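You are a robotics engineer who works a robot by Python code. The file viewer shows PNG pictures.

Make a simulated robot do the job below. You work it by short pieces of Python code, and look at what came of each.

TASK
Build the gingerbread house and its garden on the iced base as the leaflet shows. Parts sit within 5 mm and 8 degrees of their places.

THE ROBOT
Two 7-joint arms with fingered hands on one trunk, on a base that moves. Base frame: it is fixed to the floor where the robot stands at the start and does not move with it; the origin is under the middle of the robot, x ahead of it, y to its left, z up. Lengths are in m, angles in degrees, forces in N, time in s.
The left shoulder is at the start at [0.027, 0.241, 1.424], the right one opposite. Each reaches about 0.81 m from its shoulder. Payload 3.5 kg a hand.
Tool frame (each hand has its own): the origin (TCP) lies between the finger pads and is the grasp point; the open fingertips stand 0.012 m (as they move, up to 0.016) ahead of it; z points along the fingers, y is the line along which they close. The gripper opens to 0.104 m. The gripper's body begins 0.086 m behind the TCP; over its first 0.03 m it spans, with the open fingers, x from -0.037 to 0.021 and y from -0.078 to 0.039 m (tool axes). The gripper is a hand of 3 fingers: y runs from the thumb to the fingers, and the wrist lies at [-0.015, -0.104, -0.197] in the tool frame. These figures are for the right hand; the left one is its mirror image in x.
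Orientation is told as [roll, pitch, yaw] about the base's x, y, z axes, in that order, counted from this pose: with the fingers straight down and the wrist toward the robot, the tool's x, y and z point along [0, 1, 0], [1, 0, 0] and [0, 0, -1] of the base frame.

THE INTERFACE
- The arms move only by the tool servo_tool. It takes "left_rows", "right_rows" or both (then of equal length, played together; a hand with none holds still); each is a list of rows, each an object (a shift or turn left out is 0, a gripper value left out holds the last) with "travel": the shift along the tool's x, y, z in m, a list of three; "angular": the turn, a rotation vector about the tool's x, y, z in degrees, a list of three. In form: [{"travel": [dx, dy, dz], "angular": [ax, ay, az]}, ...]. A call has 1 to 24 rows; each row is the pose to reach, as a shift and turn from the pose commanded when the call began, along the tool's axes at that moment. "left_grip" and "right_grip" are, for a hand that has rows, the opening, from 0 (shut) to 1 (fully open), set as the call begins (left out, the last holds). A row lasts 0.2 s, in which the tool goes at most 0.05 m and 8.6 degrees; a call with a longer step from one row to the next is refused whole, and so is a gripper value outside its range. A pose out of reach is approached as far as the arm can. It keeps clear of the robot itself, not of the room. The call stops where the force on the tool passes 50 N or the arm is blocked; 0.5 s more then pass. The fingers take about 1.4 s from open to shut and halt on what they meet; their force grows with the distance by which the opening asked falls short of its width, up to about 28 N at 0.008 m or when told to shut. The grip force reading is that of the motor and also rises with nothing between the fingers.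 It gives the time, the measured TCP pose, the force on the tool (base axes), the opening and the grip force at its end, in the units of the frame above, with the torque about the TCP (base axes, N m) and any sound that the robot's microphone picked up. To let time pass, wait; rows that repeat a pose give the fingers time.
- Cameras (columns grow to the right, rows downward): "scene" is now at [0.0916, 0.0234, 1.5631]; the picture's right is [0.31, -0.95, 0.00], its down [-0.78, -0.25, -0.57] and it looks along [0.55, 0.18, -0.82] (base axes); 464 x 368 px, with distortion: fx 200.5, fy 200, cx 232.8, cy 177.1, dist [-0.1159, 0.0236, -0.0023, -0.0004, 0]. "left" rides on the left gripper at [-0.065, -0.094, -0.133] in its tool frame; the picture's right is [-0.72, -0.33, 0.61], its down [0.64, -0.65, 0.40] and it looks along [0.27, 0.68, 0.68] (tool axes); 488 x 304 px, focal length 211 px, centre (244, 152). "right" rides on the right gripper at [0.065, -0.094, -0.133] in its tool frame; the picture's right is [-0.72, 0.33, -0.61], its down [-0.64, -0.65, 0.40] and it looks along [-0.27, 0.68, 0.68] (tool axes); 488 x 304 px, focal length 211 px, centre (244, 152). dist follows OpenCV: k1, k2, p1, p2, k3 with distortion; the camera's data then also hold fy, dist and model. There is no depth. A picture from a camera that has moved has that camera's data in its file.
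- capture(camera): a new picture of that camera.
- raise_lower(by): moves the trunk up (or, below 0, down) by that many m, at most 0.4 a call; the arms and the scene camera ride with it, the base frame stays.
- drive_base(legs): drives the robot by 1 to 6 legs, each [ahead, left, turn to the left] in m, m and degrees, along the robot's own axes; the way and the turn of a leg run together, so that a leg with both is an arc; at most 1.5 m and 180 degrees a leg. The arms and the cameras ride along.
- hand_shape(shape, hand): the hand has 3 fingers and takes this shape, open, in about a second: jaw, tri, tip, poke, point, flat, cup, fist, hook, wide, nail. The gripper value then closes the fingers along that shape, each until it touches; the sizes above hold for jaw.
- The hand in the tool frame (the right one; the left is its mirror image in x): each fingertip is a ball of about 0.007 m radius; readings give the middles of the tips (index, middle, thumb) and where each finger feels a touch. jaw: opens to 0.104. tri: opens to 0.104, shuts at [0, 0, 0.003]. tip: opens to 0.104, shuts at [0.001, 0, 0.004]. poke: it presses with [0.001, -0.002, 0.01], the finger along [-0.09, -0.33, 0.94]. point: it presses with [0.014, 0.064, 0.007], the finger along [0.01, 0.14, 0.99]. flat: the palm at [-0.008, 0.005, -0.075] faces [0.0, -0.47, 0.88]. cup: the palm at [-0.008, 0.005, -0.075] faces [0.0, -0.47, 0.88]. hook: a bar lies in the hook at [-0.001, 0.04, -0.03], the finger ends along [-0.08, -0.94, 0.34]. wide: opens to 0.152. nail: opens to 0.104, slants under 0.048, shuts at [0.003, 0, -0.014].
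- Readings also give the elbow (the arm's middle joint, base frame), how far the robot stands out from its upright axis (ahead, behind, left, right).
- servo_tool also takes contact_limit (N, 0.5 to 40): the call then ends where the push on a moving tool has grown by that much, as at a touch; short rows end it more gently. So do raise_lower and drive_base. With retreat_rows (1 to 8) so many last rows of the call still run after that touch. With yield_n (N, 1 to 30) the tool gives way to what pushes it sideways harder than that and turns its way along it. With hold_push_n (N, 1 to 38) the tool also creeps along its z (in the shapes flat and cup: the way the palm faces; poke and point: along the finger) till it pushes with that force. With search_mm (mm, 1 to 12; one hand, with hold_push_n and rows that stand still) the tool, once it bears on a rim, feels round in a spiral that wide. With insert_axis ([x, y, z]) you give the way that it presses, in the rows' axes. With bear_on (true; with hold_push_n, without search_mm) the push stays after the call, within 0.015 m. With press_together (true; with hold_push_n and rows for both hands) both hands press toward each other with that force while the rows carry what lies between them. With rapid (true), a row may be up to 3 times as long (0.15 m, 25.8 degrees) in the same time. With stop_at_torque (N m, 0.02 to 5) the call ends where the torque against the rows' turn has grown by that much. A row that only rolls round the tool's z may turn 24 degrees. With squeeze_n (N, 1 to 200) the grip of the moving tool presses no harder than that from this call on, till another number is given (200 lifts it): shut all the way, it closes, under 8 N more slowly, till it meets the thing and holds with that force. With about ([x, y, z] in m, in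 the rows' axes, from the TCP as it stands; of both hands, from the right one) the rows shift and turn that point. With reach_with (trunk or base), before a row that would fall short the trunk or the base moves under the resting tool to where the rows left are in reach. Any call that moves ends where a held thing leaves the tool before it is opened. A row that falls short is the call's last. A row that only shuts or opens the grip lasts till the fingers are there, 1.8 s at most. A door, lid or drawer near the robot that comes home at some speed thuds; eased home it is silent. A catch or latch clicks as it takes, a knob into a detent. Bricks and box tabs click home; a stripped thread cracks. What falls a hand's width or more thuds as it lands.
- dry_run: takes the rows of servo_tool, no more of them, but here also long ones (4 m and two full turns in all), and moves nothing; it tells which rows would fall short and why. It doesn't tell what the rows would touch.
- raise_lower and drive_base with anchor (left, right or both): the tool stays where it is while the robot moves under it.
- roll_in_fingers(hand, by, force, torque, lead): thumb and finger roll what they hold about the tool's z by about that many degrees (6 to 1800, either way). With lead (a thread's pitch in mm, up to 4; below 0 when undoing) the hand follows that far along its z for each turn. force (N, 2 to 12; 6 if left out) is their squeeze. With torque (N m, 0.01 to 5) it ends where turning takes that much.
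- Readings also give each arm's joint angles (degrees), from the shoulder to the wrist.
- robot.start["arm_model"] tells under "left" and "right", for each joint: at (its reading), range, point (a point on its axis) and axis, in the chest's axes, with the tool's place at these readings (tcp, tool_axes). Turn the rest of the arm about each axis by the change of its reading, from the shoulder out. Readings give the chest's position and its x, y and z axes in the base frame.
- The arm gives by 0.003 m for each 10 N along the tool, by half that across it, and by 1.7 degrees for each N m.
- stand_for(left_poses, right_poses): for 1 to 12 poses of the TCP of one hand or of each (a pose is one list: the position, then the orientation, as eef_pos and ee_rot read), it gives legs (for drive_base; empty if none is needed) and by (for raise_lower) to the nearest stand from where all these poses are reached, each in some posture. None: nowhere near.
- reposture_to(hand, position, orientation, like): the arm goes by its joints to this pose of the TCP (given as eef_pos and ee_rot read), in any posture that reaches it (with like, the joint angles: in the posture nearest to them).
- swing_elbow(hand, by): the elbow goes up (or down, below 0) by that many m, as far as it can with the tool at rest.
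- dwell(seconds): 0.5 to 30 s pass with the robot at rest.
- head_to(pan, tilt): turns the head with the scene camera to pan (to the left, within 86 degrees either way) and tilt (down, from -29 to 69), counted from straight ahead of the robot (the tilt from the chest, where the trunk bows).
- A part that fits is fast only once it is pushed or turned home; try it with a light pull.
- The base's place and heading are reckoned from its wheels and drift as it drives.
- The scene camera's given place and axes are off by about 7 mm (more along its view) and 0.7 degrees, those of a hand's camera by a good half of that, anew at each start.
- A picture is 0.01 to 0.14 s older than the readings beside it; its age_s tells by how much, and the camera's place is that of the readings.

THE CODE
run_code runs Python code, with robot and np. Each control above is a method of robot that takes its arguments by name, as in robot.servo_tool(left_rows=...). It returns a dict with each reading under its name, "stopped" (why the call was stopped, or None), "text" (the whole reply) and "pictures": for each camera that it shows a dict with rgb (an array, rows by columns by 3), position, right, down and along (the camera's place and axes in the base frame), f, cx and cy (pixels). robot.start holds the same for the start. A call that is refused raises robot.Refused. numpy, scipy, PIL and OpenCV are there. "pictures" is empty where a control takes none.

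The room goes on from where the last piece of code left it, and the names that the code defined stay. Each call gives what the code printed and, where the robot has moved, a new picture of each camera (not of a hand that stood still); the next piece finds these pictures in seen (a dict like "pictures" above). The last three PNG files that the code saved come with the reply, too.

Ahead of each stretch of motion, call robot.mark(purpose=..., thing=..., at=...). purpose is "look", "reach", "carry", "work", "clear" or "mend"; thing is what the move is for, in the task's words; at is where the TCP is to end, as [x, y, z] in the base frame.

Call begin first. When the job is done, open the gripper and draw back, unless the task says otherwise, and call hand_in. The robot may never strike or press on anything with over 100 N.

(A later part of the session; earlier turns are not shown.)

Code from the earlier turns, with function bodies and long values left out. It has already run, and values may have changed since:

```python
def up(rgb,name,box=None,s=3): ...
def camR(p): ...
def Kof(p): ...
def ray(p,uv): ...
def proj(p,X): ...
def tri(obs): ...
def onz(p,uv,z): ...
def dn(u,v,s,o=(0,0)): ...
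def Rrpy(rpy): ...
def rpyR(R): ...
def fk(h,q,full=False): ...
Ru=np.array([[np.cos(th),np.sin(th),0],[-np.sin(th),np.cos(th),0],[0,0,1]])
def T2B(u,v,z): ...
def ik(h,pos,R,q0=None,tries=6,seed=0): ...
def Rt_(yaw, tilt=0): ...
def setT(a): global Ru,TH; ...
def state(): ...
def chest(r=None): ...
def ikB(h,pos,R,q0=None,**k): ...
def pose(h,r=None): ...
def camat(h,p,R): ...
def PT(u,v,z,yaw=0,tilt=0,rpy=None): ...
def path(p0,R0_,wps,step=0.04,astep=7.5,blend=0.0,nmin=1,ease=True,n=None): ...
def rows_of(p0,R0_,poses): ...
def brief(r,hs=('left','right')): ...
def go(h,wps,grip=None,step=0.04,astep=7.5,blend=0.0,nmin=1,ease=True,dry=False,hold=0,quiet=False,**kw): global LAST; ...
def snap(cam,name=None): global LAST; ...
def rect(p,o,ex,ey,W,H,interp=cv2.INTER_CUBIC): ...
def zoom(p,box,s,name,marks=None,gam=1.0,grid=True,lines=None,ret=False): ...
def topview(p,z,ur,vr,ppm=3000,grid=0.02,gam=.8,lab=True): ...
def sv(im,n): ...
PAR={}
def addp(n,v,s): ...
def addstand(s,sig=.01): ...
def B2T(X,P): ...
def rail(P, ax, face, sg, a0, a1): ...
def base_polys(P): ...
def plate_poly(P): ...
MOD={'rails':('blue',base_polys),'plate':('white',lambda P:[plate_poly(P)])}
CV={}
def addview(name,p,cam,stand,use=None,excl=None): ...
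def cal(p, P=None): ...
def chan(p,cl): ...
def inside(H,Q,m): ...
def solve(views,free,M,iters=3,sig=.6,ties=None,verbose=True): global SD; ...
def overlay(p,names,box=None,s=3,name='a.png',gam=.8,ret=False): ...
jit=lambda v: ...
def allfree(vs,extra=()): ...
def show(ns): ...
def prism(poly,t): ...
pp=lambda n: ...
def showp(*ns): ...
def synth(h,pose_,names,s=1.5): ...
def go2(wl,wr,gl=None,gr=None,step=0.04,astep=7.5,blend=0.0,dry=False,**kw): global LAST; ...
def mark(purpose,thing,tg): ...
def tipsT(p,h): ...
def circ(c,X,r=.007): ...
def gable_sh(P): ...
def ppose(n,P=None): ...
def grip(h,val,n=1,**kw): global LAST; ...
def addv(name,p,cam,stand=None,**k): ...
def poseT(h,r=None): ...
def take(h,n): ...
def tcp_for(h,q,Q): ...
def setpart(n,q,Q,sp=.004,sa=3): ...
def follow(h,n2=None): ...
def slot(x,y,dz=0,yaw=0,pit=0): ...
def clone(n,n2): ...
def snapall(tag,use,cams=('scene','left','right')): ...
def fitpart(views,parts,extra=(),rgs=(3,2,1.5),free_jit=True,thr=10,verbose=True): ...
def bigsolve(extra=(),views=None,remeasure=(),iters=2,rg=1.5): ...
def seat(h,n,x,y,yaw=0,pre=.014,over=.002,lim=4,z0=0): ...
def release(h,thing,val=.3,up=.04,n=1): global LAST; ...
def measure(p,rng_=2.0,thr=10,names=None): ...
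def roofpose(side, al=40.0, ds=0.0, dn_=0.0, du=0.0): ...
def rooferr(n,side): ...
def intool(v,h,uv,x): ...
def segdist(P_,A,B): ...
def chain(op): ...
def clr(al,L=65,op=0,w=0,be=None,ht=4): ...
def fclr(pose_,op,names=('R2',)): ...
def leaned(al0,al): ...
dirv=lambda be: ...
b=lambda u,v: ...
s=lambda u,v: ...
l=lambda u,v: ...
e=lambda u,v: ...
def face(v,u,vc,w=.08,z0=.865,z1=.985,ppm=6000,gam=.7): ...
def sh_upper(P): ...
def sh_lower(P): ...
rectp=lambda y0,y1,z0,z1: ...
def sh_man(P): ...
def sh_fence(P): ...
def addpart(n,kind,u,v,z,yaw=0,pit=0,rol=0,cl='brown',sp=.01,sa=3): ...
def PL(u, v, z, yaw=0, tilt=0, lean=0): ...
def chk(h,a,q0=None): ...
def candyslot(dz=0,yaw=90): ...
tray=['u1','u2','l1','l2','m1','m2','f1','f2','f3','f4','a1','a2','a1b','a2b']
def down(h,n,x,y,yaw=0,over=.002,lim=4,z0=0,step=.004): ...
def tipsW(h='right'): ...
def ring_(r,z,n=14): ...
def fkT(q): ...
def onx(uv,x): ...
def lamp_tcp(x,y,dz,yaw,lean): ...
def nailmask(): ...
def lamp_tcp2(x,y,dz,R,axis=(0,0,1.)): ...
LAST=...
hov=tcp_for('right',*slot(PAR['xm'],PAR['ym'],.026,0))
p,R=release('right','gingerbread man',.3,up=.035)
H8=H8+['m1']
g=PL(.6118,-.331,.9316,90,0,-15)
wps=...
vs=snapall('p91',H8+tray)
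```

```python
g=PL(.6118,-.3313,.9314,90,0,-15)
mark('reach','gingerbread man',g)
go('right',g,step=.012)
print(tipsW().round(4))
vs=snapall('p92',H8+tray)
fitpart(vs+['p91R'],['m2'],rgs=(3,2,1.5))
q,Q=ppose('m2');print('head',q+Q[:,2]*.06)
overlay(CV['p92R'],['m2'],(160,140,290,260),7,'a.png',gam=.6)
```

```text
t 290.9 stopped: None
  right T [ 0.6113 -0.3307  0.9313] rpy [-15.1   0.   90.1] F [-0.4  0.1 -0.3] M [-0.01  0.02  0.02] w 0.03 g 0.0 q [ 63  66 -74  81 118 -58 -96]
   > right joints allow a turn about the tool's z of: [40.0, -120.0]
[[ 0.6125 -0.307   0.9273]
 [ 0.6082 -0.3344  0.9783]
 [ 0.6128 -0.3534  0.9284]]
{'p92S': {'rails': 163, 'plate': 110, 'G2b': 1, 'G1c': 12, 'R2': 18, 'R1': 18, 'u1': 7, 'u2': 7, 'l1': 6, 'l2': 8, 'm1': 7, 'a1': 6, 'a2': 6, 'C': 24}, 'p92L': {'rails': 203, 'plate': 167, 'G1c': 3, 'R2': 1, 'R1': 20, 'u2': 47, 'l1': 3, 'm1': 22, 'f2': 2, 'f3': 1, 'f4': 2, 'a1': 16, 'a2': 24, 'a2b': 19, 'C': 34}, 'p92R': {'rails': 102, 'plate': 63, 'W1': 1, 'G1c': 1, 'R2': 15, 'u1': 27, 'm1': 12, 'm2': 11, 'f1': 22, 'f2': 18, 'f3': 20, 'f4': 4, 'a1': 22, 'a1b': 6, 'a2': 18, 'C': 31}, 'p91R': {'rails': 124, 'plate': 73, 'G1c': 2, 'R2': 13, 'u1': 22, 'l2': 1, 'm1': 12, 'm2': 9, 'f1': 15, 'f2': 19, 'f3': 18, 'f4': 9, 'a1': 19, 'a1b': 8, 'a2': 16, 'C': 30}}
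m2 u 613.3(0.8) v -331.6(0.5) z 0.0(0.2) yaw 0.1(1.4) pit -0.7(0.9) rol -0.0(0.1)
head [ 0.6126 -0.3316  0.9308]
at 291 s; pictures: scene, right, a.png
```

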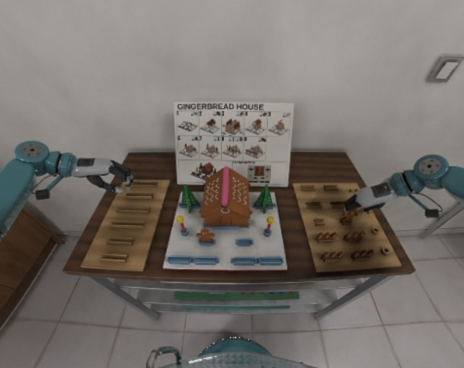

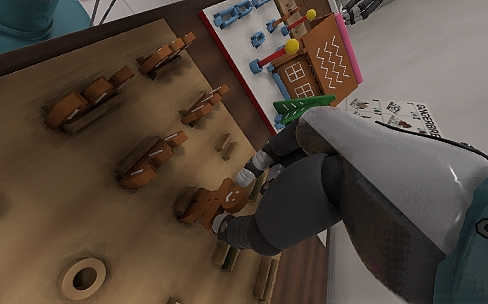

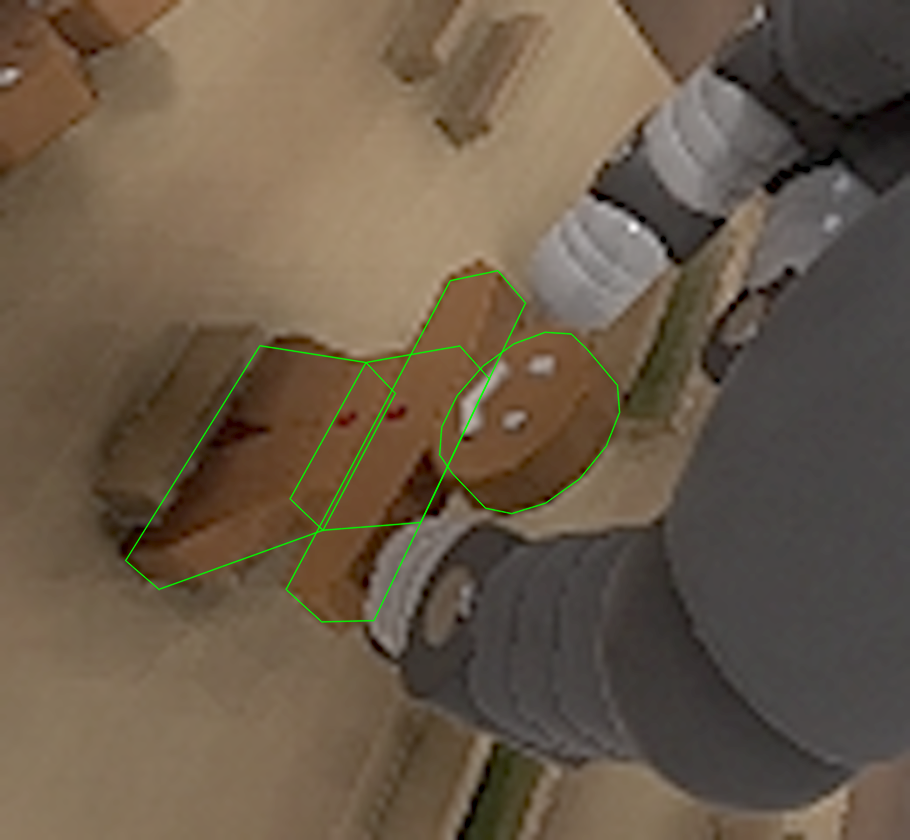

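```python
grip('right',0,squeeze_n=5)
take('right','m2')
p,R=pose('right')
mark('carry','gingerbread man',tcp_for('right',*slot(PAR['xm'],-PAR['ym'],.002,0)))
go('right',(p+[0,0,.01],R),step=.005,ease=False)
if not LAST['stopped'] and LAST['right_width']>.015:
    hov=tcp_for('right',*slot(PAR['xm'],-PAR['ym'],.026,0))
    wps=[(p+[0,0,.055],R),PL(.525,-.15,1.0,90,0,-15),PL(.53,-.02,.995,90,0,-15),(hov[0]+[0,0,.02],hov[1]),hov]
    go('right',wps,step=.033,blend=.8)
print(LAST['right_fingertips'])
follow('right')
vs=snapall('p93',H8+tray)
fitpart(vs,['m2'],rgs=(4,3,2,1.5));print(slot(PAR['xm'],-PAR['ym'])[0])
overlay(CV['p93R'],['m2','rails'],(150,140,290,270),7,'a.png',gam=.6)
overlay(CV['p93L'],['m2','rails'],(305,25,405,125),8,'c.png')
```

```text
t 292.3 stopped: None
  right T [ 0.6112 -0.3308  0.9314] rpy [-15.1   0.   90.1] F [-0.3  0.5 -0.2] M [-0.02 -0.01 -0.02] w 0.0181 g 5.2 q [ 63  66 -74  82 118 -58 -96]
   > left_mean force: [-0.24, 0.0, -0.08]
   > right_mean force: [0.0, -0.09, 0.1]
   > right_touch: [[0.0003, 0.0097, 0.0024], -, [0.0003, -0.0134, 0.0035]]
   > right joints allow a turn about the tool's z of: [40.0, -120.0]
  tips [[0.0004, 0.015, 0.0047], [-0.0092, -0.0022, -0.0522], [0.0003, -0.0186, 0.0031]]
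in hand [ 0.0138 -0.0008  0.059 ]
t 293.0 stopped: None
  right T [ 0.6095 -0.3312  0.9423] rpy [-15.1   0.   90.1] F [0.3 0.  0.5] M [-0.02 -0.01  0.01] w 0.0181 g 4.3 q [ 64  67 -74  82 118 -59 -95]
   > right_touch: [[0.0, 0.0105, 0.0036], -, [0.0001, -0.0126, 0.0042]]
   > right joints allow a turn about the tool's z of: [40.0, -120.0]
t 296.2 stopped: None
  right T [0.5475 0.0033 0.9588] rpy [-14.    0.1  89.5] F [ 0.1  0.2 -0.3] M [-0.    0.02  0.  ] w 0.0188 g 5.1 q [ 70  36 -84 112  65 -50 -17]
   > right_touch: [[0.0011, 0.0097, 0.0031], -, [0.0016, -0.0126, 0.0035]]
   > right joints allow a turn about the tool's z of: [130.0, -180.0]
[[0.0004, 0.015, 0.0047], [-0.0094, -0.0037, -0.0572], [0.0009, -0.0186, 0.0029]]
{'p93S': {'rails': 140, 'plate': 105, 'G2b': 1, 'G1c': 6, 'R2': 13, 'R1': 18, 'u1': 2, 'u2': 7, 'l1': 6, 'l2': 4, 'm1': 7, 'm2': 10, 'f1': 2, 'a1': 6, 'a2': 6, 'C': 24}, 'p93L': {'rails': 202, 'plate': 165, 'G1c': 3, 'R2': 1, 'R1': 21, 'u2': 47, 'l1': 2, 'm1': 20, 'm2': 9, 'f4': 4, 'a1': 16, 'a2': 24, 'a2b': 19, 'C': 34}, 'p93R': {'rails': 544, 'plate': 156, 'G2b': 12, 'G1c': 8, 'R2': 29, 'm1': 24, 'm2': 34, 'a1': 14, 'a1b': 7, 'a2': 15, 'a2b': 5}}
m2 u 545.4(0.6) v 5.0(0.7) z 897.9(1.0) yaw -2.2(1.1) pit 2.1(0.9) rol 2.8(1.0)
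[0.5451 0.0028 0.8728]
at 296 s; pictures: scene, right, a.png, c.png
```

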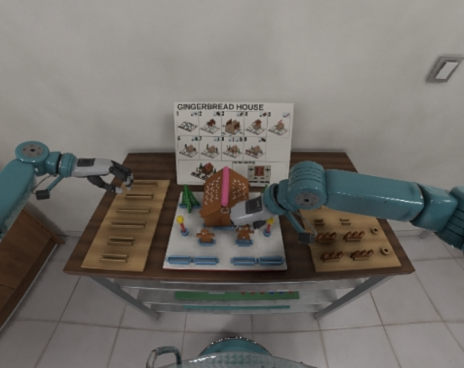

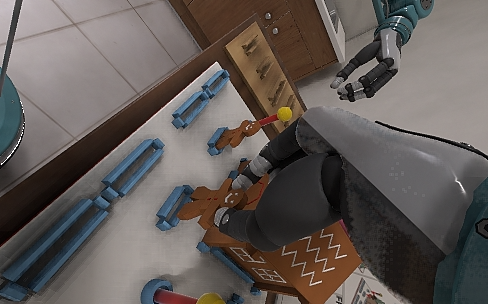

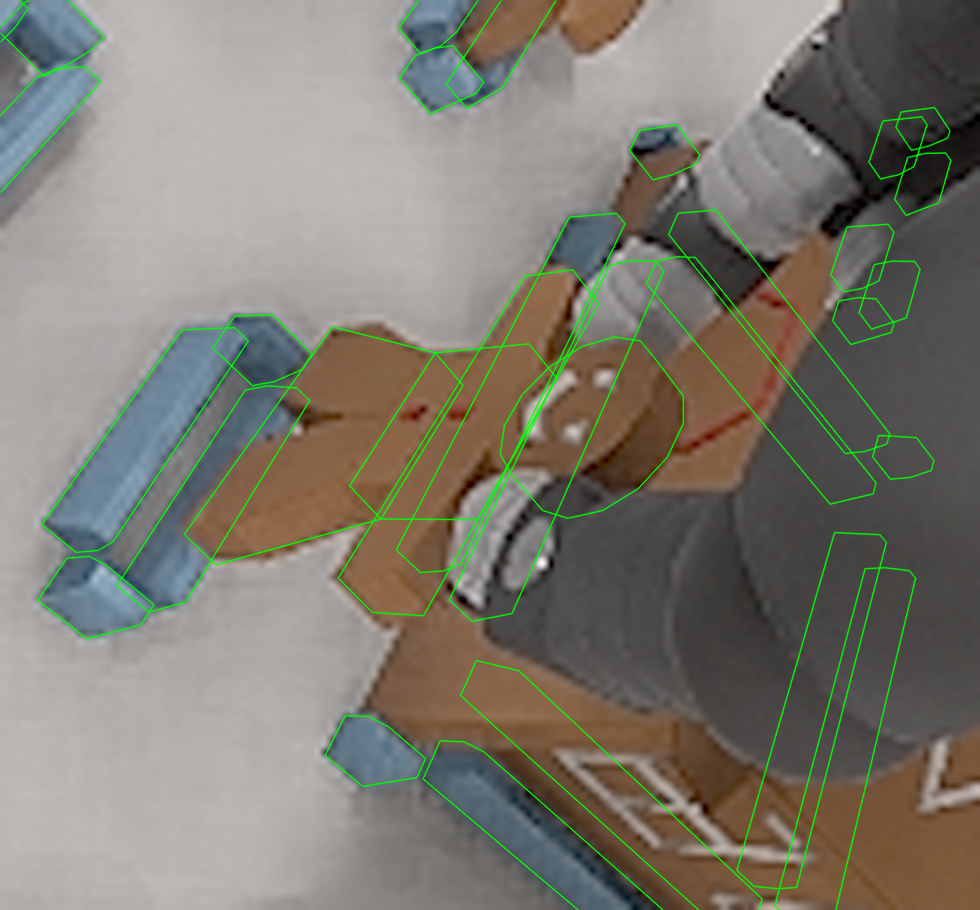

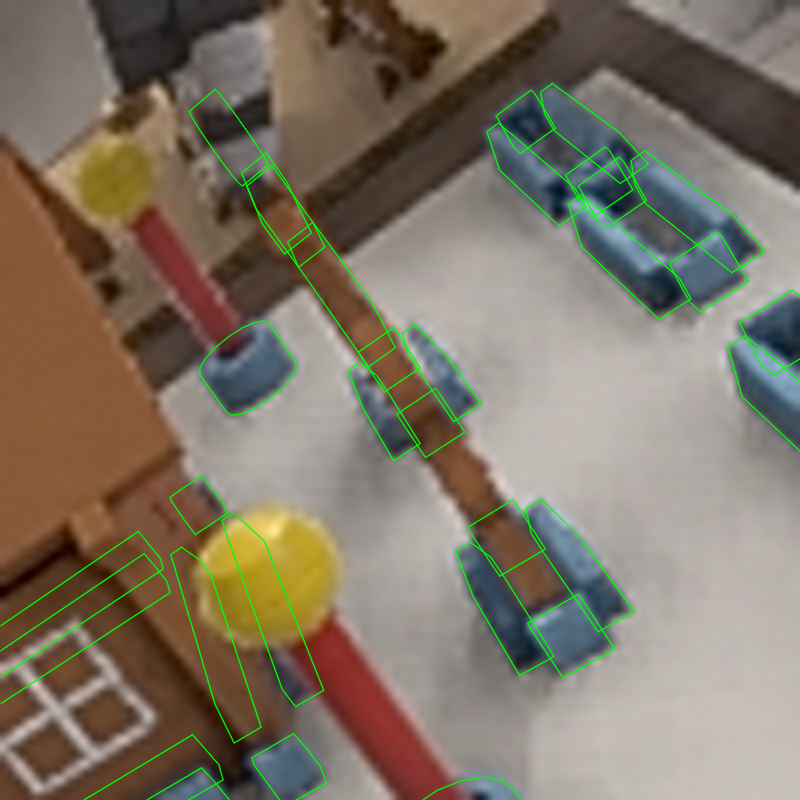

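```python
take('right','m2')
seat('right','m2',PAR['xm'],-PAR['ym'],pre=.016,over=.001,lim=2.5)
vs=snapall('p94',H8+tray,cams=('left','right'))
fitpart(vs,['m2'],rgs=(3,2,1.5))
overlay(CV['p94R'],['m2'],(150,140,290,270),7,'a.png',gam=.6)
zoom(CV['p94L'],(305,25,405,125),8,'c.png')
```

```text
in hand [0.0168 0.0017 0.0585]
t 298.8 stopped: stopped in row 5 (right hand): the force on the tool changed by as much as was asked; the commanded pose now lies on the row's line, as far along as the tool got
  right T [0.5433 0.0052 0.935 ] rpy [-16.1   3.4  91.7] F [-0.4  0.   0.7] M [-0.02  0.02 -0.02] w 0.0175 g 4.3 q [ 69  34 -86 111  61 -51 -18]
   > right_touch: [[0.0005, 0.0099, 0.0037], -, [0.0005, -0.0128, 0.0032]]
   > right joints allow a turn about the tool's z of: [130.0, -180.0]
   > stopped in row 5 (right hand): the force on the tool changed by as much as was asked; the commanded pose now lies on the row's line, as far along as the tool got
part - slot (mm) [-1.7105  0.5646  1.3058]
{'p94L': {'rails': 201, 'plate': 166, 'G1c': 4, 'R2': 2, 'R1': 20, 'u2': 47, 'l1': 2, 'm1': 21, 'm2': 1, 'f2': 1, 'a1': 16, 'a2': 24, 'a2b': 19, 'C': 34}, 'p94R': {'rails': 515, 'plate': 161, 'G2b': 6, 'G1c': 3, 'R2': 12, 'm1': 16, 'm2': 10, 'a1': 11, 'a2': 4, 'a2b': 2}}
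m2 u 542.8(2.1) v 4.0(1.7) z 872.8(2.1) yaw 0.7(2.2) pit 0.6(2.4) rol -0.2(1.3)
at 299 s; pictures: scene, right, a.png, c.png
```

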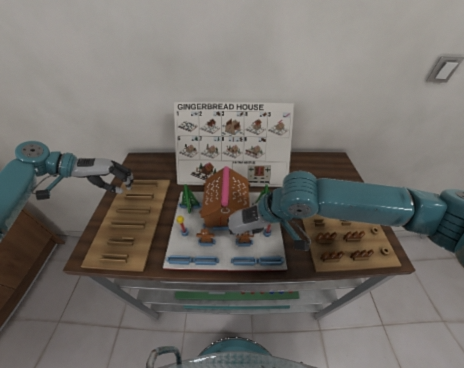

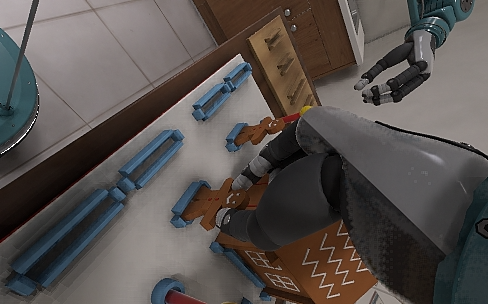

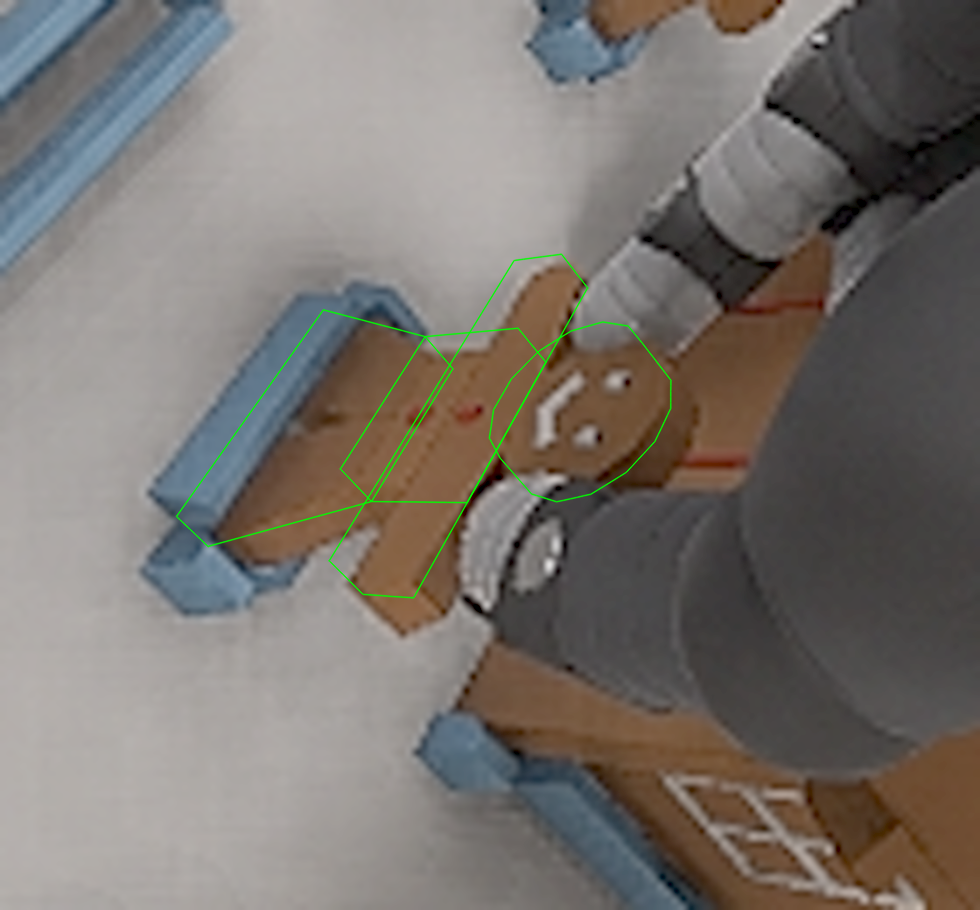

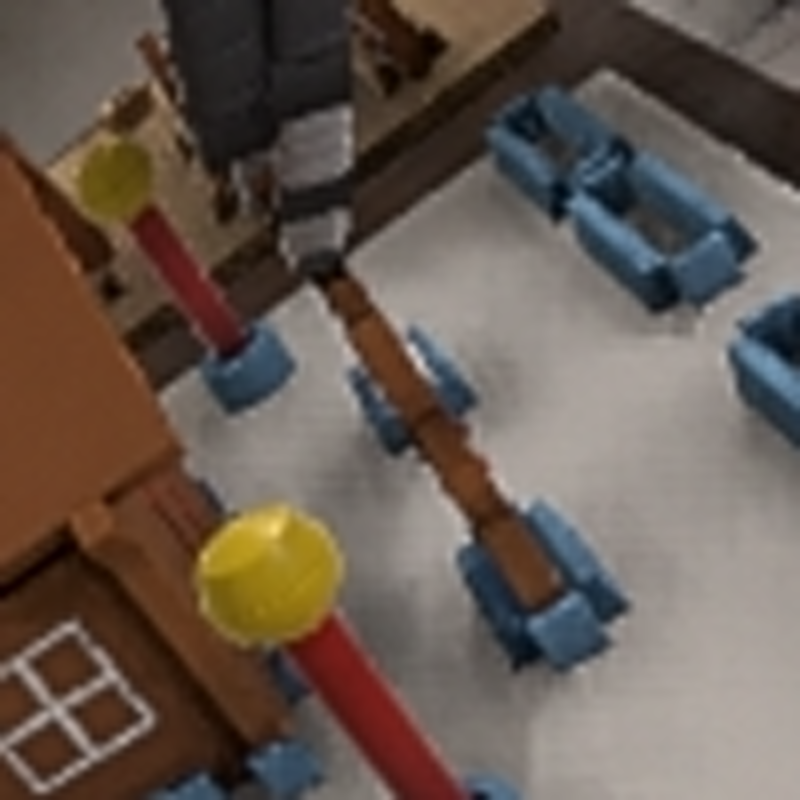

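```python
p,R=release('right','gingerbread man',.3,up=.035)
go('right',(p,R),step=.012,ease=False,quiet=True)
tray.remove('m2');H8=H8+['m2'];setpart('m2',*slot(PAR['xm'],-PAR['ym'],.002))
g=PL(.553,-.2425,.902,0,0,10)
mark('reach','fence',g)
wps=[PL(.53,-.01,1.0,85,0,-15),PL(.53,-.12,1.0,50,0,-5),PL(.552,-.235,.965,3,0,10),PL(.553,-.2425,.94,0,0,10)]
go('right',wps,step=.04,blend=.6,grip=.22)
vs=snapall('p95',H8+tray)
fitpart(vs,['m2','f1'],rgs=(3,2,1.5))
overlay(CV['p95R'],tray+['m2'],None,2,'a.png',gam=.6)
overlay(CV['p95S'],['m1','m2','a1','a1b','a2','a2b'],(160,200,290,275),7,'c.png')
for V in MOD['f1'][1](PAR): print(np.round((V-ppose('f1')[0])*1e3,1)[:len(V)//2,1:].tolist())
```

```text
t 304.9 stopped: None
  right T [ 0.5513 -0.2433  0.9386] rpy [ 9.7  0.1 -0.3] F [ 0.5  1.1 -1. ] M [-0.01  0.02  0.01] w 0.0202 g 0.2 q [ 49  74 -70 126  36 -52  70]
   > right joints allow a turn about the tool's z of: [120.0, -30.0]
{'p95S': {'rails': 155, 'plate': 110, 'G2b': 1, 'G1c': 12, 'R2': 18, 'R1': 18, 'u1': 7, 'u2': 7, 'l1': 6, 'l2': 9, 'm1': 7, 'm2': 7, 'f2': 3, 'a1': 6, 'a2': 6, 'C': 24}, 'p95L': {'rails': 201, 'plate': 165, 'G1c': 3, 'R2': 2, 'R1': 20, 'u2': 47, 'l1': 2, 'm1': 20, 'm2': 10, 'f1': 1, 'f2': 2, 'f4': 4, 'a1': 16, 'a2': 24, 'a2b': 19, 'C': 34}, 'p95R': {'rails': 102, 'plate': 121, 'G2b': 9, 'G1c': 10, 'u1': 17, 'l2': 36, 'f1': 2, 'f2': 2, 'f3': 17, 'a1': 34, 'a1b': 33}}
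m2 u 545.0(2.0) v 2.3(2.0) z 875.7(1.8) yaw -0.1(2.4) pit 0.3(1.9) rol 0.2(2.2)
f1 u 551.5(3.3) v -242.2(0.7) z 0.0(0.2) yaw 0.1(1.5) pit -0.0(1.5) rol 0.0(0.1)
[[-27.6, -0.0], [27.6, -0.0], [27.6, 18.8], [-27.6, 18.8]]
[[-27.6, 18.8], [-14.9, 18.8], [-14.9, 31.7], [-21.2, 39.2], [-27.6, 31.7]]
[[-6.4, 18.8], [6.3, 18.8], [6.3, 31.7], [-0.0, 39.2], [-6.4, 31.7]]
[[14.9, 18.8], [27.6, 18.8], [27.6, 31.7], [21.2, 39.2], [14.9, 31.7]]
at 305 s; pictures: scene, right, a.png, c.png
```

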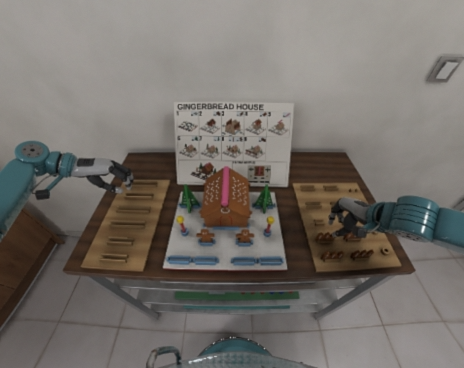

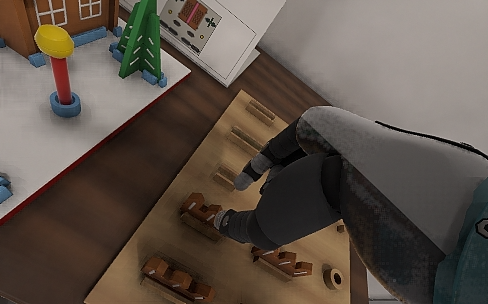

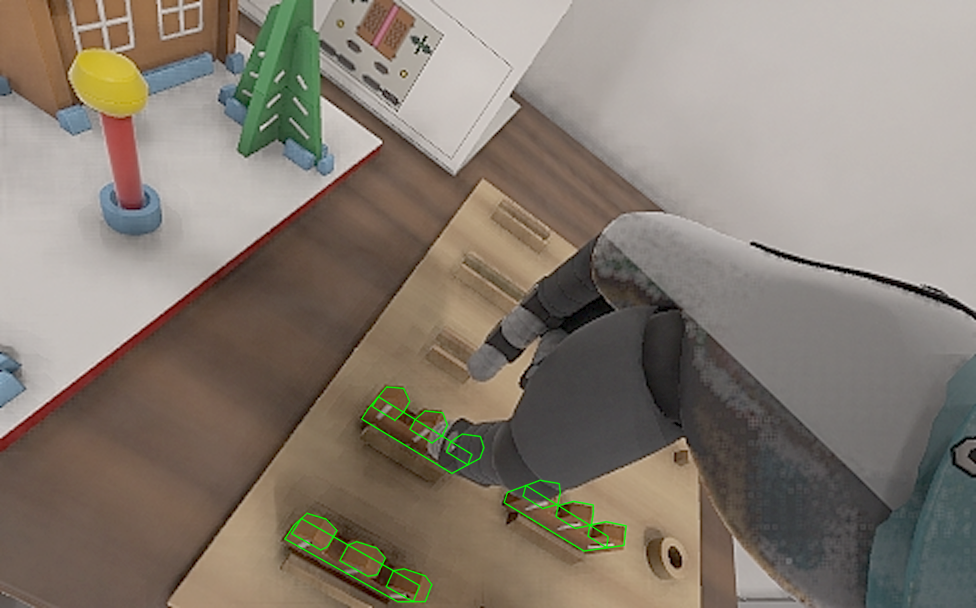

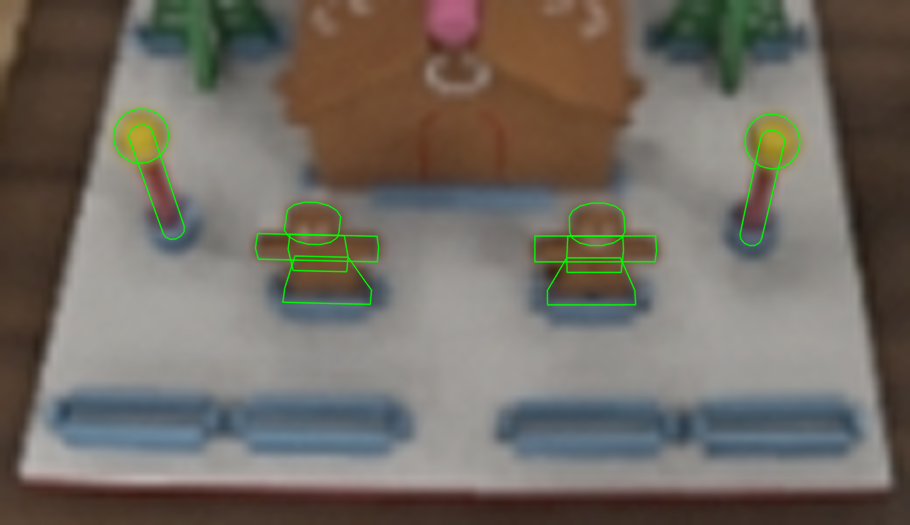

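```python
fitpart(['p86R','p87R','p91R','p92R','p79R','p80R','p95R','p66R'],['f1','f2','f3','f4'],rgs=(2,1.5),verbose=False);showp('f1','f2','f3','f4')
def fence_grasp(n,lean,du=.0008):
    q,Q=ppose(n);pc=q+Q[:,2]*.0235;R=Ru@PL(0,0,0,0,0,lean)[1];p=pc-R@[.0008,0,.0035]+[du,0,0]
    return Ru.T@p,Ru.T@R
g=fence_grasp('f1',10);print(Ru@g[0])
mark('reach','fence',g)
go('right',g,step=.014)
print(tipsW().round(4))
vs=snapall('p96',H8+tray,cams=('right',))
overlay(CV['p96R'],['f1'],(170,150,290,260),7,'a.png',gam=.6)
```

```text
f1 u 553.2(0.4) v -241.1(0.3) z -0.1(0.2) yaw 0.1(0.4) pit -0.2(0.7) rol 0.0(0.1)
f2 u 553.8(0.6) v -331.5(0.2) z -0.0(0.2) yaw -0.1(0.4) pit -0.8(0.9) rol -0.0(0.1)
f3 u 492.5(0.2) v -241.5(0.2) z 0.2(0.2) yaw -0.2(0.2) pit -0.8(0.4) rol 0.0(0.1)
f4 u 492.7(0.3) v -331.7(0.3) z 0.0(0.2) yaw -0.4(0.4) pit -0.6(0.5) rol -0.0(0.1)
[ 0.554  -0.2425  0.8976]
t 306.2 stopped: None
  right T [ 0.5536 -0.2424  0.8972] rpy [10.3  0.2 -0.1] F [-0.1 -0.1  0.4] M [-0.03  0.06  0.01] w 0.0202 g 0.1 q [ 45  70 -71 121  29 -48  72]
   > right joints allow a turn about the tool's z of: [120.0, -20.0]
[[ 0.5712 -0.241   0.893 ]
 [ 0.5502 -0.2601  0.9423]
 [ 0.5329 -0.2417  0.8937]]
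at 306 s; pictures: scene, right, a.png
```

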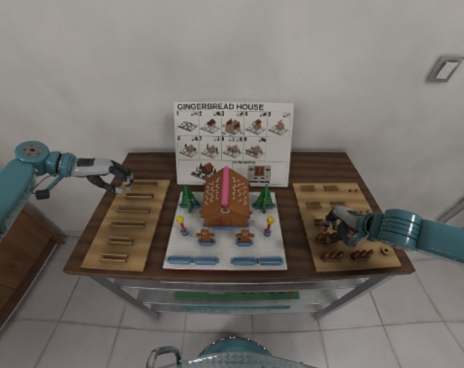

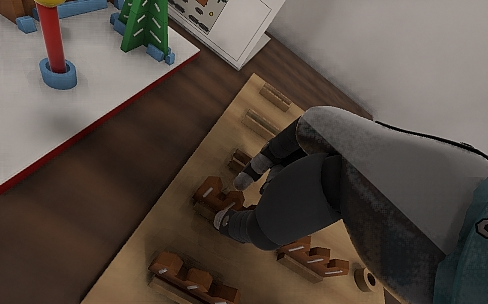

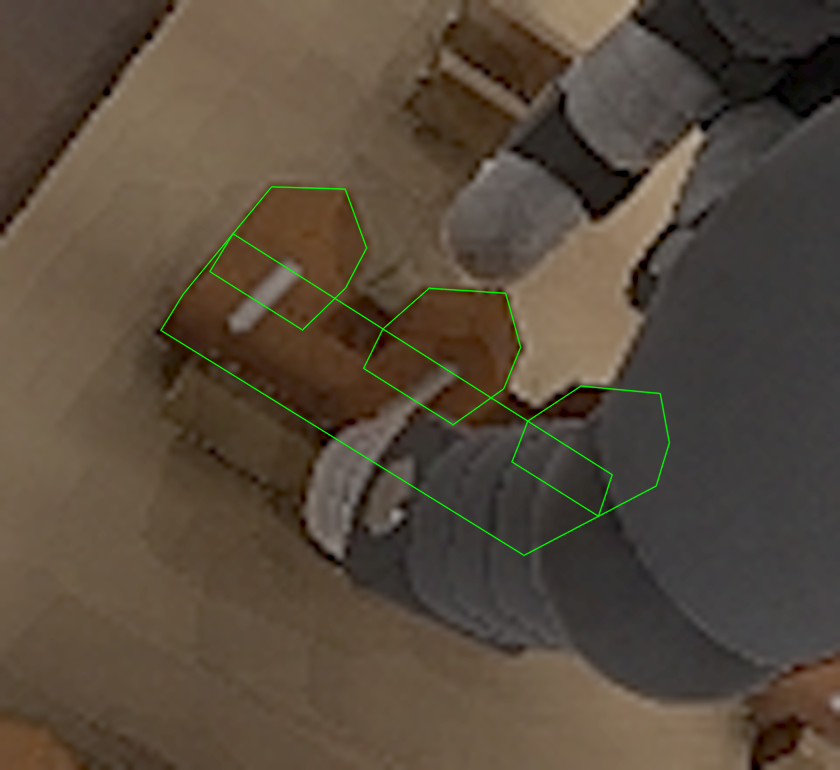

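```python
def fence_carry(n,y,tag,mid):
    grip('right',0,squeeze_n=6)
    take('right',n)
    p,R=pose('right')
    mark('carry','fence',tcp_for('right',*slot(PAR['xf'],y,.002,0)))
    go('right',(p+[0,0,.016],R),step=.008,ease=False,quiet=True)
    if LAST['stopped']: brief(LAST,('right',));return
    hov=tcp_for('right',*slot(PAR['xf'],y,.024,0))
    wps=[(p+[0,0,.055],R)]+[(Ru.T@np.array(m),R) for m in mid]+[(hov[0]+[0,0,.032],hov[1]),hov]
    go('right',wps,step=.037,blend=.6)
    print(LAST['right_fingertips'])
    follow('right')
    vs=snapall(tag,H8+tray)
    fitpart(vs,[n],rgs=(4,3,2,1.5));print(slot(PAR['xf'],y)[0])
    overlay(CV[tag+'R'],[n,'rails'],(160,140,300,280),6,'a.png',gam=.6)
    overlay(CV[tag+'L'],[n,'rails'],(345,0,485,125),6,'c.png')
fence_carry('f1',PAR['yf2'],'p97',[(.488,-.14,.96),(.488,.16,.958)])
```

```text
t 307.7 stopped: None
  right T [ 0.5537 -0.2426  0.8975] rpy [10.3  0.1 -0.2] F [ 1.  -0.5  0.3] M [ 0.02 -0.02  0.01] w 0.0 g 6.0 q [ 45  70 -71 121  29 -48  72]
   > left_mean force: [-0.03, -0.12, -0.03]
   > right_mean force: [0.03, -0.19, 0.38]
   > right_touch: [[0.0013, 0.0024, 0.0048], -, [-0.0005, -0.0041, 0.0045]]
   > right joints allow a turn about the tool's z of: [120.0, -20.0]
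  tips [[0.0004, 0.0072, 0.0048], [-0.0086, -0.0044, -0.0534], [-0.0008, -0.0107, 0.0025]]
in hand [-0.0033 -0.0004  0.0266]
t 311.9 stopped: None
  right T [0.488  0.183  0.9243] rpy [10.2  0.  -0.2] F [ 0.9 -0.3 -1.2] M [ 0.02 -0.01  0.02] w 0.0 g 6.1 q [ 58  -8 -90  96  16 -95 100]
   > right_touch: [[0.0008, 0.0029, 0.0045], -, [-0.0005, -0.0037, 0.0043]]
   > right joints allow a turn about the tool's z of: [30.0, -80.0]
[[0.0004, 0.0072, 0.0048], [-0.0092, -0.0032, -0.0587], [-0.0008, -0.0107, 0.0025]]
{'p97S': {'rails': 27, 'plate': 36, 'G2b': 1, 'G1c': 12, 'R2': 18, 'R1': 18, 'u1': 6, 'u2': 7, 'l1': 6, 'l2': 9, 'm1': 6, 'm2': 2, 'a1': 6, 'C': 24}, 'p97L': {'rails': 145, 'plate': 129, 'G1c': 3, 'R2': 3, 'R1': 21, 'u2': 47, 'l1': 2, 'm1': 20, 'm2': 9, 'f1': 25, 'f2': 2, 'f3': 1, 'f4': 4, 'a1': 16, 'a2': 24, 'a2b': 19, 'C': 34}, 'p97R': {'rails': 201, 'plate': 128, 'G2b': 6, 'R1': 21, 'u2': 18, 'l1': 29, 'm2': 3, 'f1': 13, 'a2': 13, 'a2b': 12, 'C': 26}}
f1 u 485.5(0.4) v 184.7(0.5) z 897.2(0.7) yaw 2.7(0.9) pit 3.4(0.8) rol -0.2(1.1)
[0.4891 0.1849 0.8728]
at 312 s; pictures: scene, right, a.png, c.png
```

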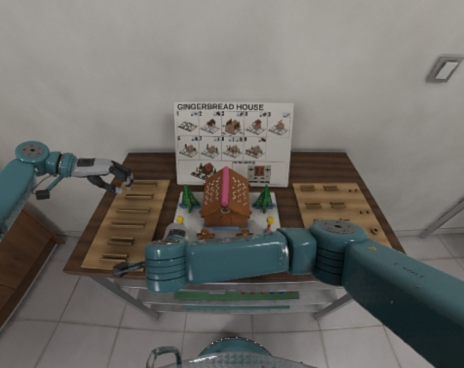

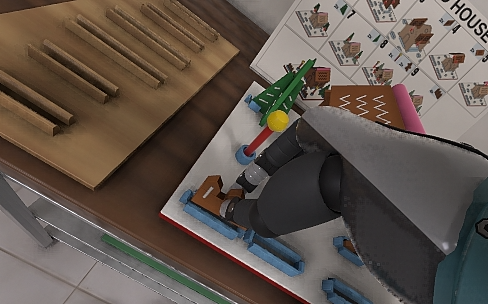

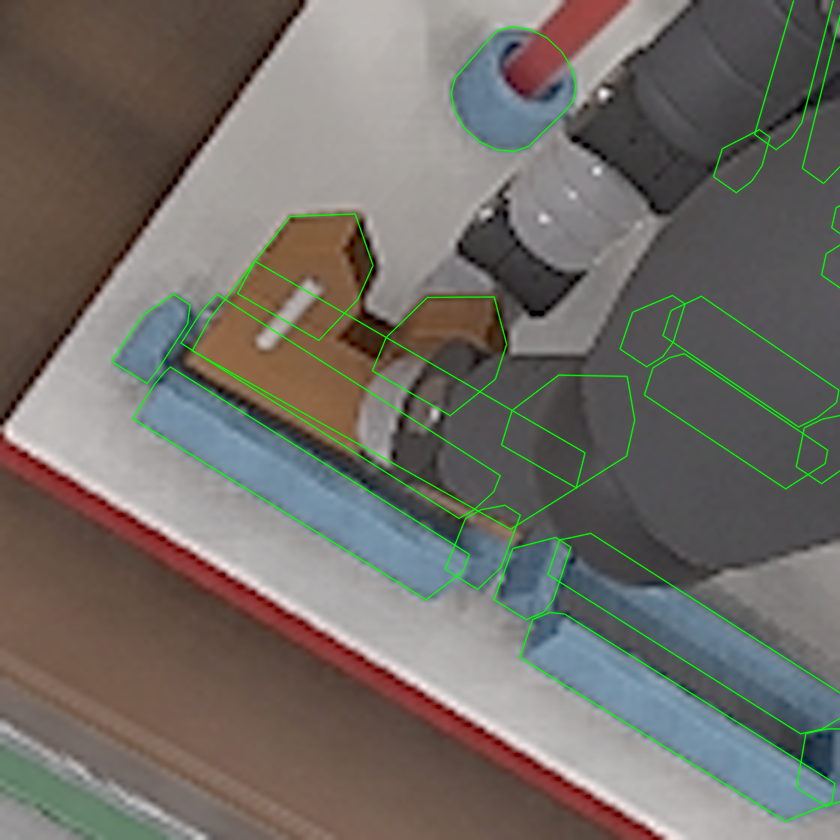

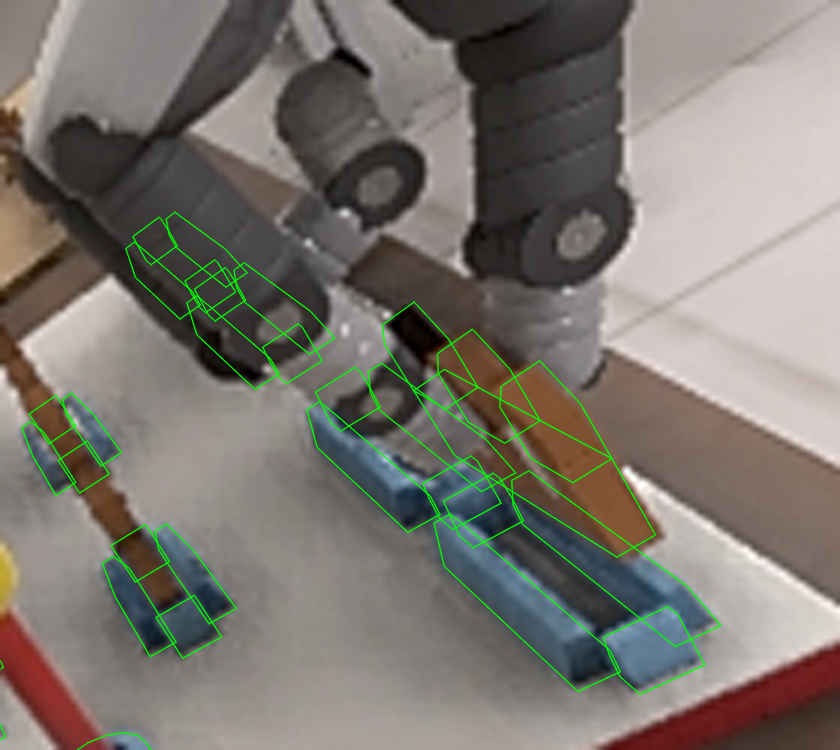

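```python
def fence_seat(n,y,tag):
    take('right',n)
    go('right',tcp_for('right',*slot(PAR['xf'],y,.017,0)),step=.006,ease=False,nmin=2)
    follow('right');q,Q=ppose(n);setpart(n,q,Q,sp=.003,sa=1.5)
    vs=snapall(tag,H8+tray,cams=('left','right'))
    fitpart(vs,[n],rgs=(3,2,1.5))
    er=(ppose(n)[0]-slot(PAR['xf'],y)[0])*1e3;print('err',er)
    if np.abs(er[:2]).max()>2.6: 
        overlay(CV[tag+'R'],[n,'rails'],(160,140,300,280),6,'a.png',gam=.6);return
    take('right',n)
    go('right',[tcp_for('right',*slot(PAR['xf'],y,.013,0)),tcp_for('right',*slot(PAR['xf'],y,-.001,0))],step=.004,ease=False,contact_limit=2.5)
    follow('right');print('part - slot (mm)',(ppose(n)[0]-slot(PAR['xf'],y)[0])*1e3)
    vs=snapall(tag+'b',H8+tray,cams=('left','right'))
    fitpart(vs,[n],rgs=(3,2,1.5))
    overlay(CV[tag+'bR'],[n],(160,140,300,280),6,'a.png',gam=.6)
    zoom(CV[tag+'bL'],(345,0,485,125),6,'c.png')
fence_seat('f1',PAR['yf2'],'p98')
```

```text
in hand [-0.0031 -0.0025  0.0269]
t 312.7 stopped: None
  right T [0.4909 0.1848 0.916 ] rpy [10.7 -3.4 -3.3] F [ 0.6  0.5 -0.3] M [ 0.01 -0.02 -0.01] w 0.0 g 6.2 q [ 56  -8 -92  95  11 -96 104]
   > right_touch: [[0.0007, 0.0026, 0.004], -, [-0.0006, -0.0034, 0.003]]
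   > right joints allow a turn about the tool's z of: [30.0, -150.0]
{'p98L': {'rails': 119, 'plate': 144, 'G1c': 3, 'R2': 1, 'R1': 21, 'u2': 47, 'l1': 2, 'm1': 20, 'm2': 9, 'f1': 21, 'f2': 1, 'f3': 1, 'f4': 6, 'a1': 16, 'a2': 24, 'a2b': 19, 'C': 34}, 'p98R': {'rails': 220, 'plate': 129, 'G2b': 11, 'R1': 21, 'u2': 20, 'l1': 26, 'm2': 1, 'f1': 21, 'a2': 14, 'a2b': 14, 'C': 28}}
f1 u 488.9(0.3) v 185.3(0.4) z 887.5(0.6) yaw -0.1(0.8) pit 0.4(0.8) rol -0.1(1.0)
err [-0.1559  0.3871 14.677 ]
in hand [-0.0049 -0.0037  0.0279]
t 314.3 stopped: stopped in row 4 (right hand): the force on the tool changed by as much as was asked; the commanded pose now lies on the row's line, as far along as the tool got
  right T [0.4885 0.1838 0.9019] rpy [10.7 -3.5 -3.9] F [-0.6  0.3  1.2] M [0.01 0.02 0.01] w 0.0 g 6.2 q [ 55  -8 -93  93   9 -95 104]
   > right_touch: [[0.0014, 0.0025, 0.0034], -, [0.0001, -0.0055, 0.0044]]
   > right joints allow a turn about the tool's z of: [30.0, -150.0]
   > stopped in row 4 (right hand): the force on the tool changed by as much as was asked; the commanded pose now lies on the row's line, as far along as the tool got
part - slot (mm) [-2.4731 -0.5619  0.5736]
{'p98bL': {'rails': 118, 'plate': 146, 'G1c': 3, 'R2': 1, 'R1': 21, 'u2': 47, 'l1': 2, 'm1': 20, 'm2': 9, 'f1': 9, 'f4': 5, 'a1': 16, 'a2': 24, 'a2b': 19, 'C': 34}, 'p98bR': {'rails': 197, 'plate': 134, 'G2b': 14, 'R1': 22, 'u2': 21, 'l1': 26, 'f1': 7, 'a2': 18, 'a2b': 19, 'C': 34}}
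f1 u 487.8(0.8) v 185.2(1.1) z 871.4(1.9) yaw -1.1(1.3) pit -0.2(1.5) rol -0.2(2.4)
at 314 s; pictures: scene, right, a.png, c.png
```

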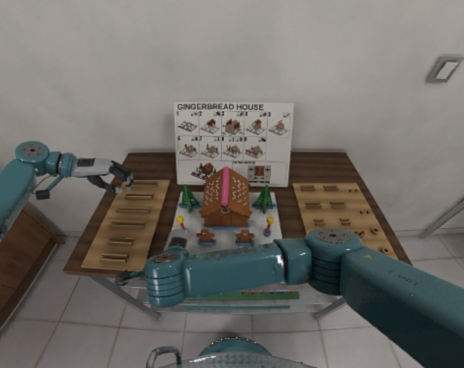

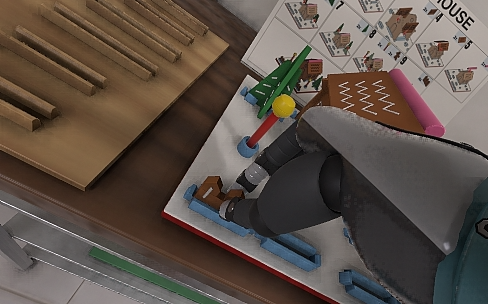

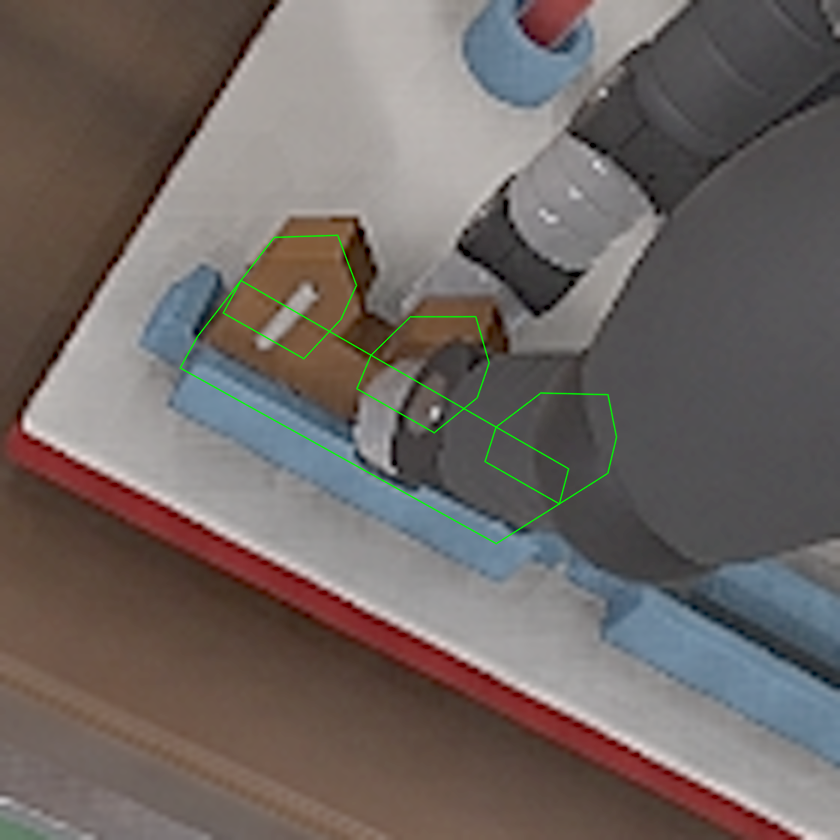

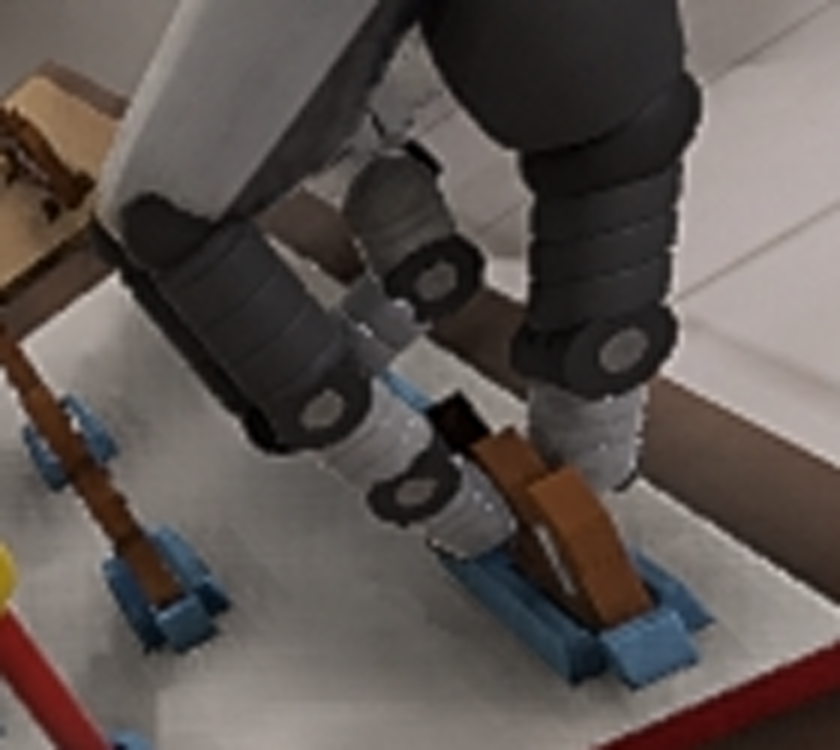

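```python
def fence_next(done,y,n,lean,tag,mid):
    global H8
    p,R=release('right','fence',.2,up=.03)
    go('right',(p,R),step=.012,ease=False,quiet=True)
    tray.remove(done);H8=H8+[done];setpart(done,*slot(PAR['xf'],y,.001))
    g=fence_grasp(n,lean);mark('reach','fence',g)
    wps=[(p+[0,0,.02],R)]+[PL(*m,0,0,lean) for m in mid]+[(g[0]+[0,0,.055],g[1]),(g[0]+[0,0,.035],g[1])]
    go('right',wps,step=.045,blend=.5,grip=.22)
    vs=snapall(tag,H8+tray)
    fitpart(vs,[done],rgs=(3,2,1.5))
    overlay(CV[tag+'R'],tray,(100,100,360,304),4,'a.png',gam=.6)
    overlay(CV[tag+'L'],[done],(345,0,485,125),6,'c.png')
    print('off',(pose('right')[0]-g[0])@Ru.T*1e3)
fence_next('f1',PAR['yf2'],'f2',10,'p99',[(.485,.14,.96),(.485,-.14,.96)])
```

```text
t 320.1 stopped: None
  right T [ 0.5545 -0.3325  0.931 ] rpy [10.3 -0.2  0.3] F [-0.2 -0.1  0. ] M [-0.01 -0.02  0.01] w 0.02 g 0.1 q [ 54  84 -78 117  48 -34  56]
   > right joints allow a turn about the tool's z of: [140.0, -10.0]
{'p99S': {'rails': 138, 'plate': 110, 'G2b': 1, 'G1c': 12, 'R2': 18, 'R1': 18, 'u1': 7, 'u2': 7, 'l1': 6, 'l2': 9, 'm1': 7, 'm2': 8, 'f1': 13, 'a1': 6, 'a2': 6, 'C': 24}, 'p99L': {'rails': 172, 'plate': 165, 'G1c': 4, 'R2': 2, 'R1': 20, 'u2': 47, 'l1': 1, 'm1': 20, 'm2': 11, 'f1': 20, 'f2': 1, 'f3': 2, 'a1': 16, 'a2': 24, 'a2b': 19, 'C': 34}, 'p99R': {'rails': 21, 'plate': 111, 'u1': 19, 'l2': 5, 'f2': 4, 'f3': 25, 'f4': 6}}
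f1 u 488.9(0.8) v 184.2(1.3) z 874.3(0.8) yaw -0.1(0.7) pit 0.2(1.4) rol 0.2(1.6)
off [ 0.2498  0.4098 33.3944]
at 320 s; pictures: scene, right, a.png, c.png
```

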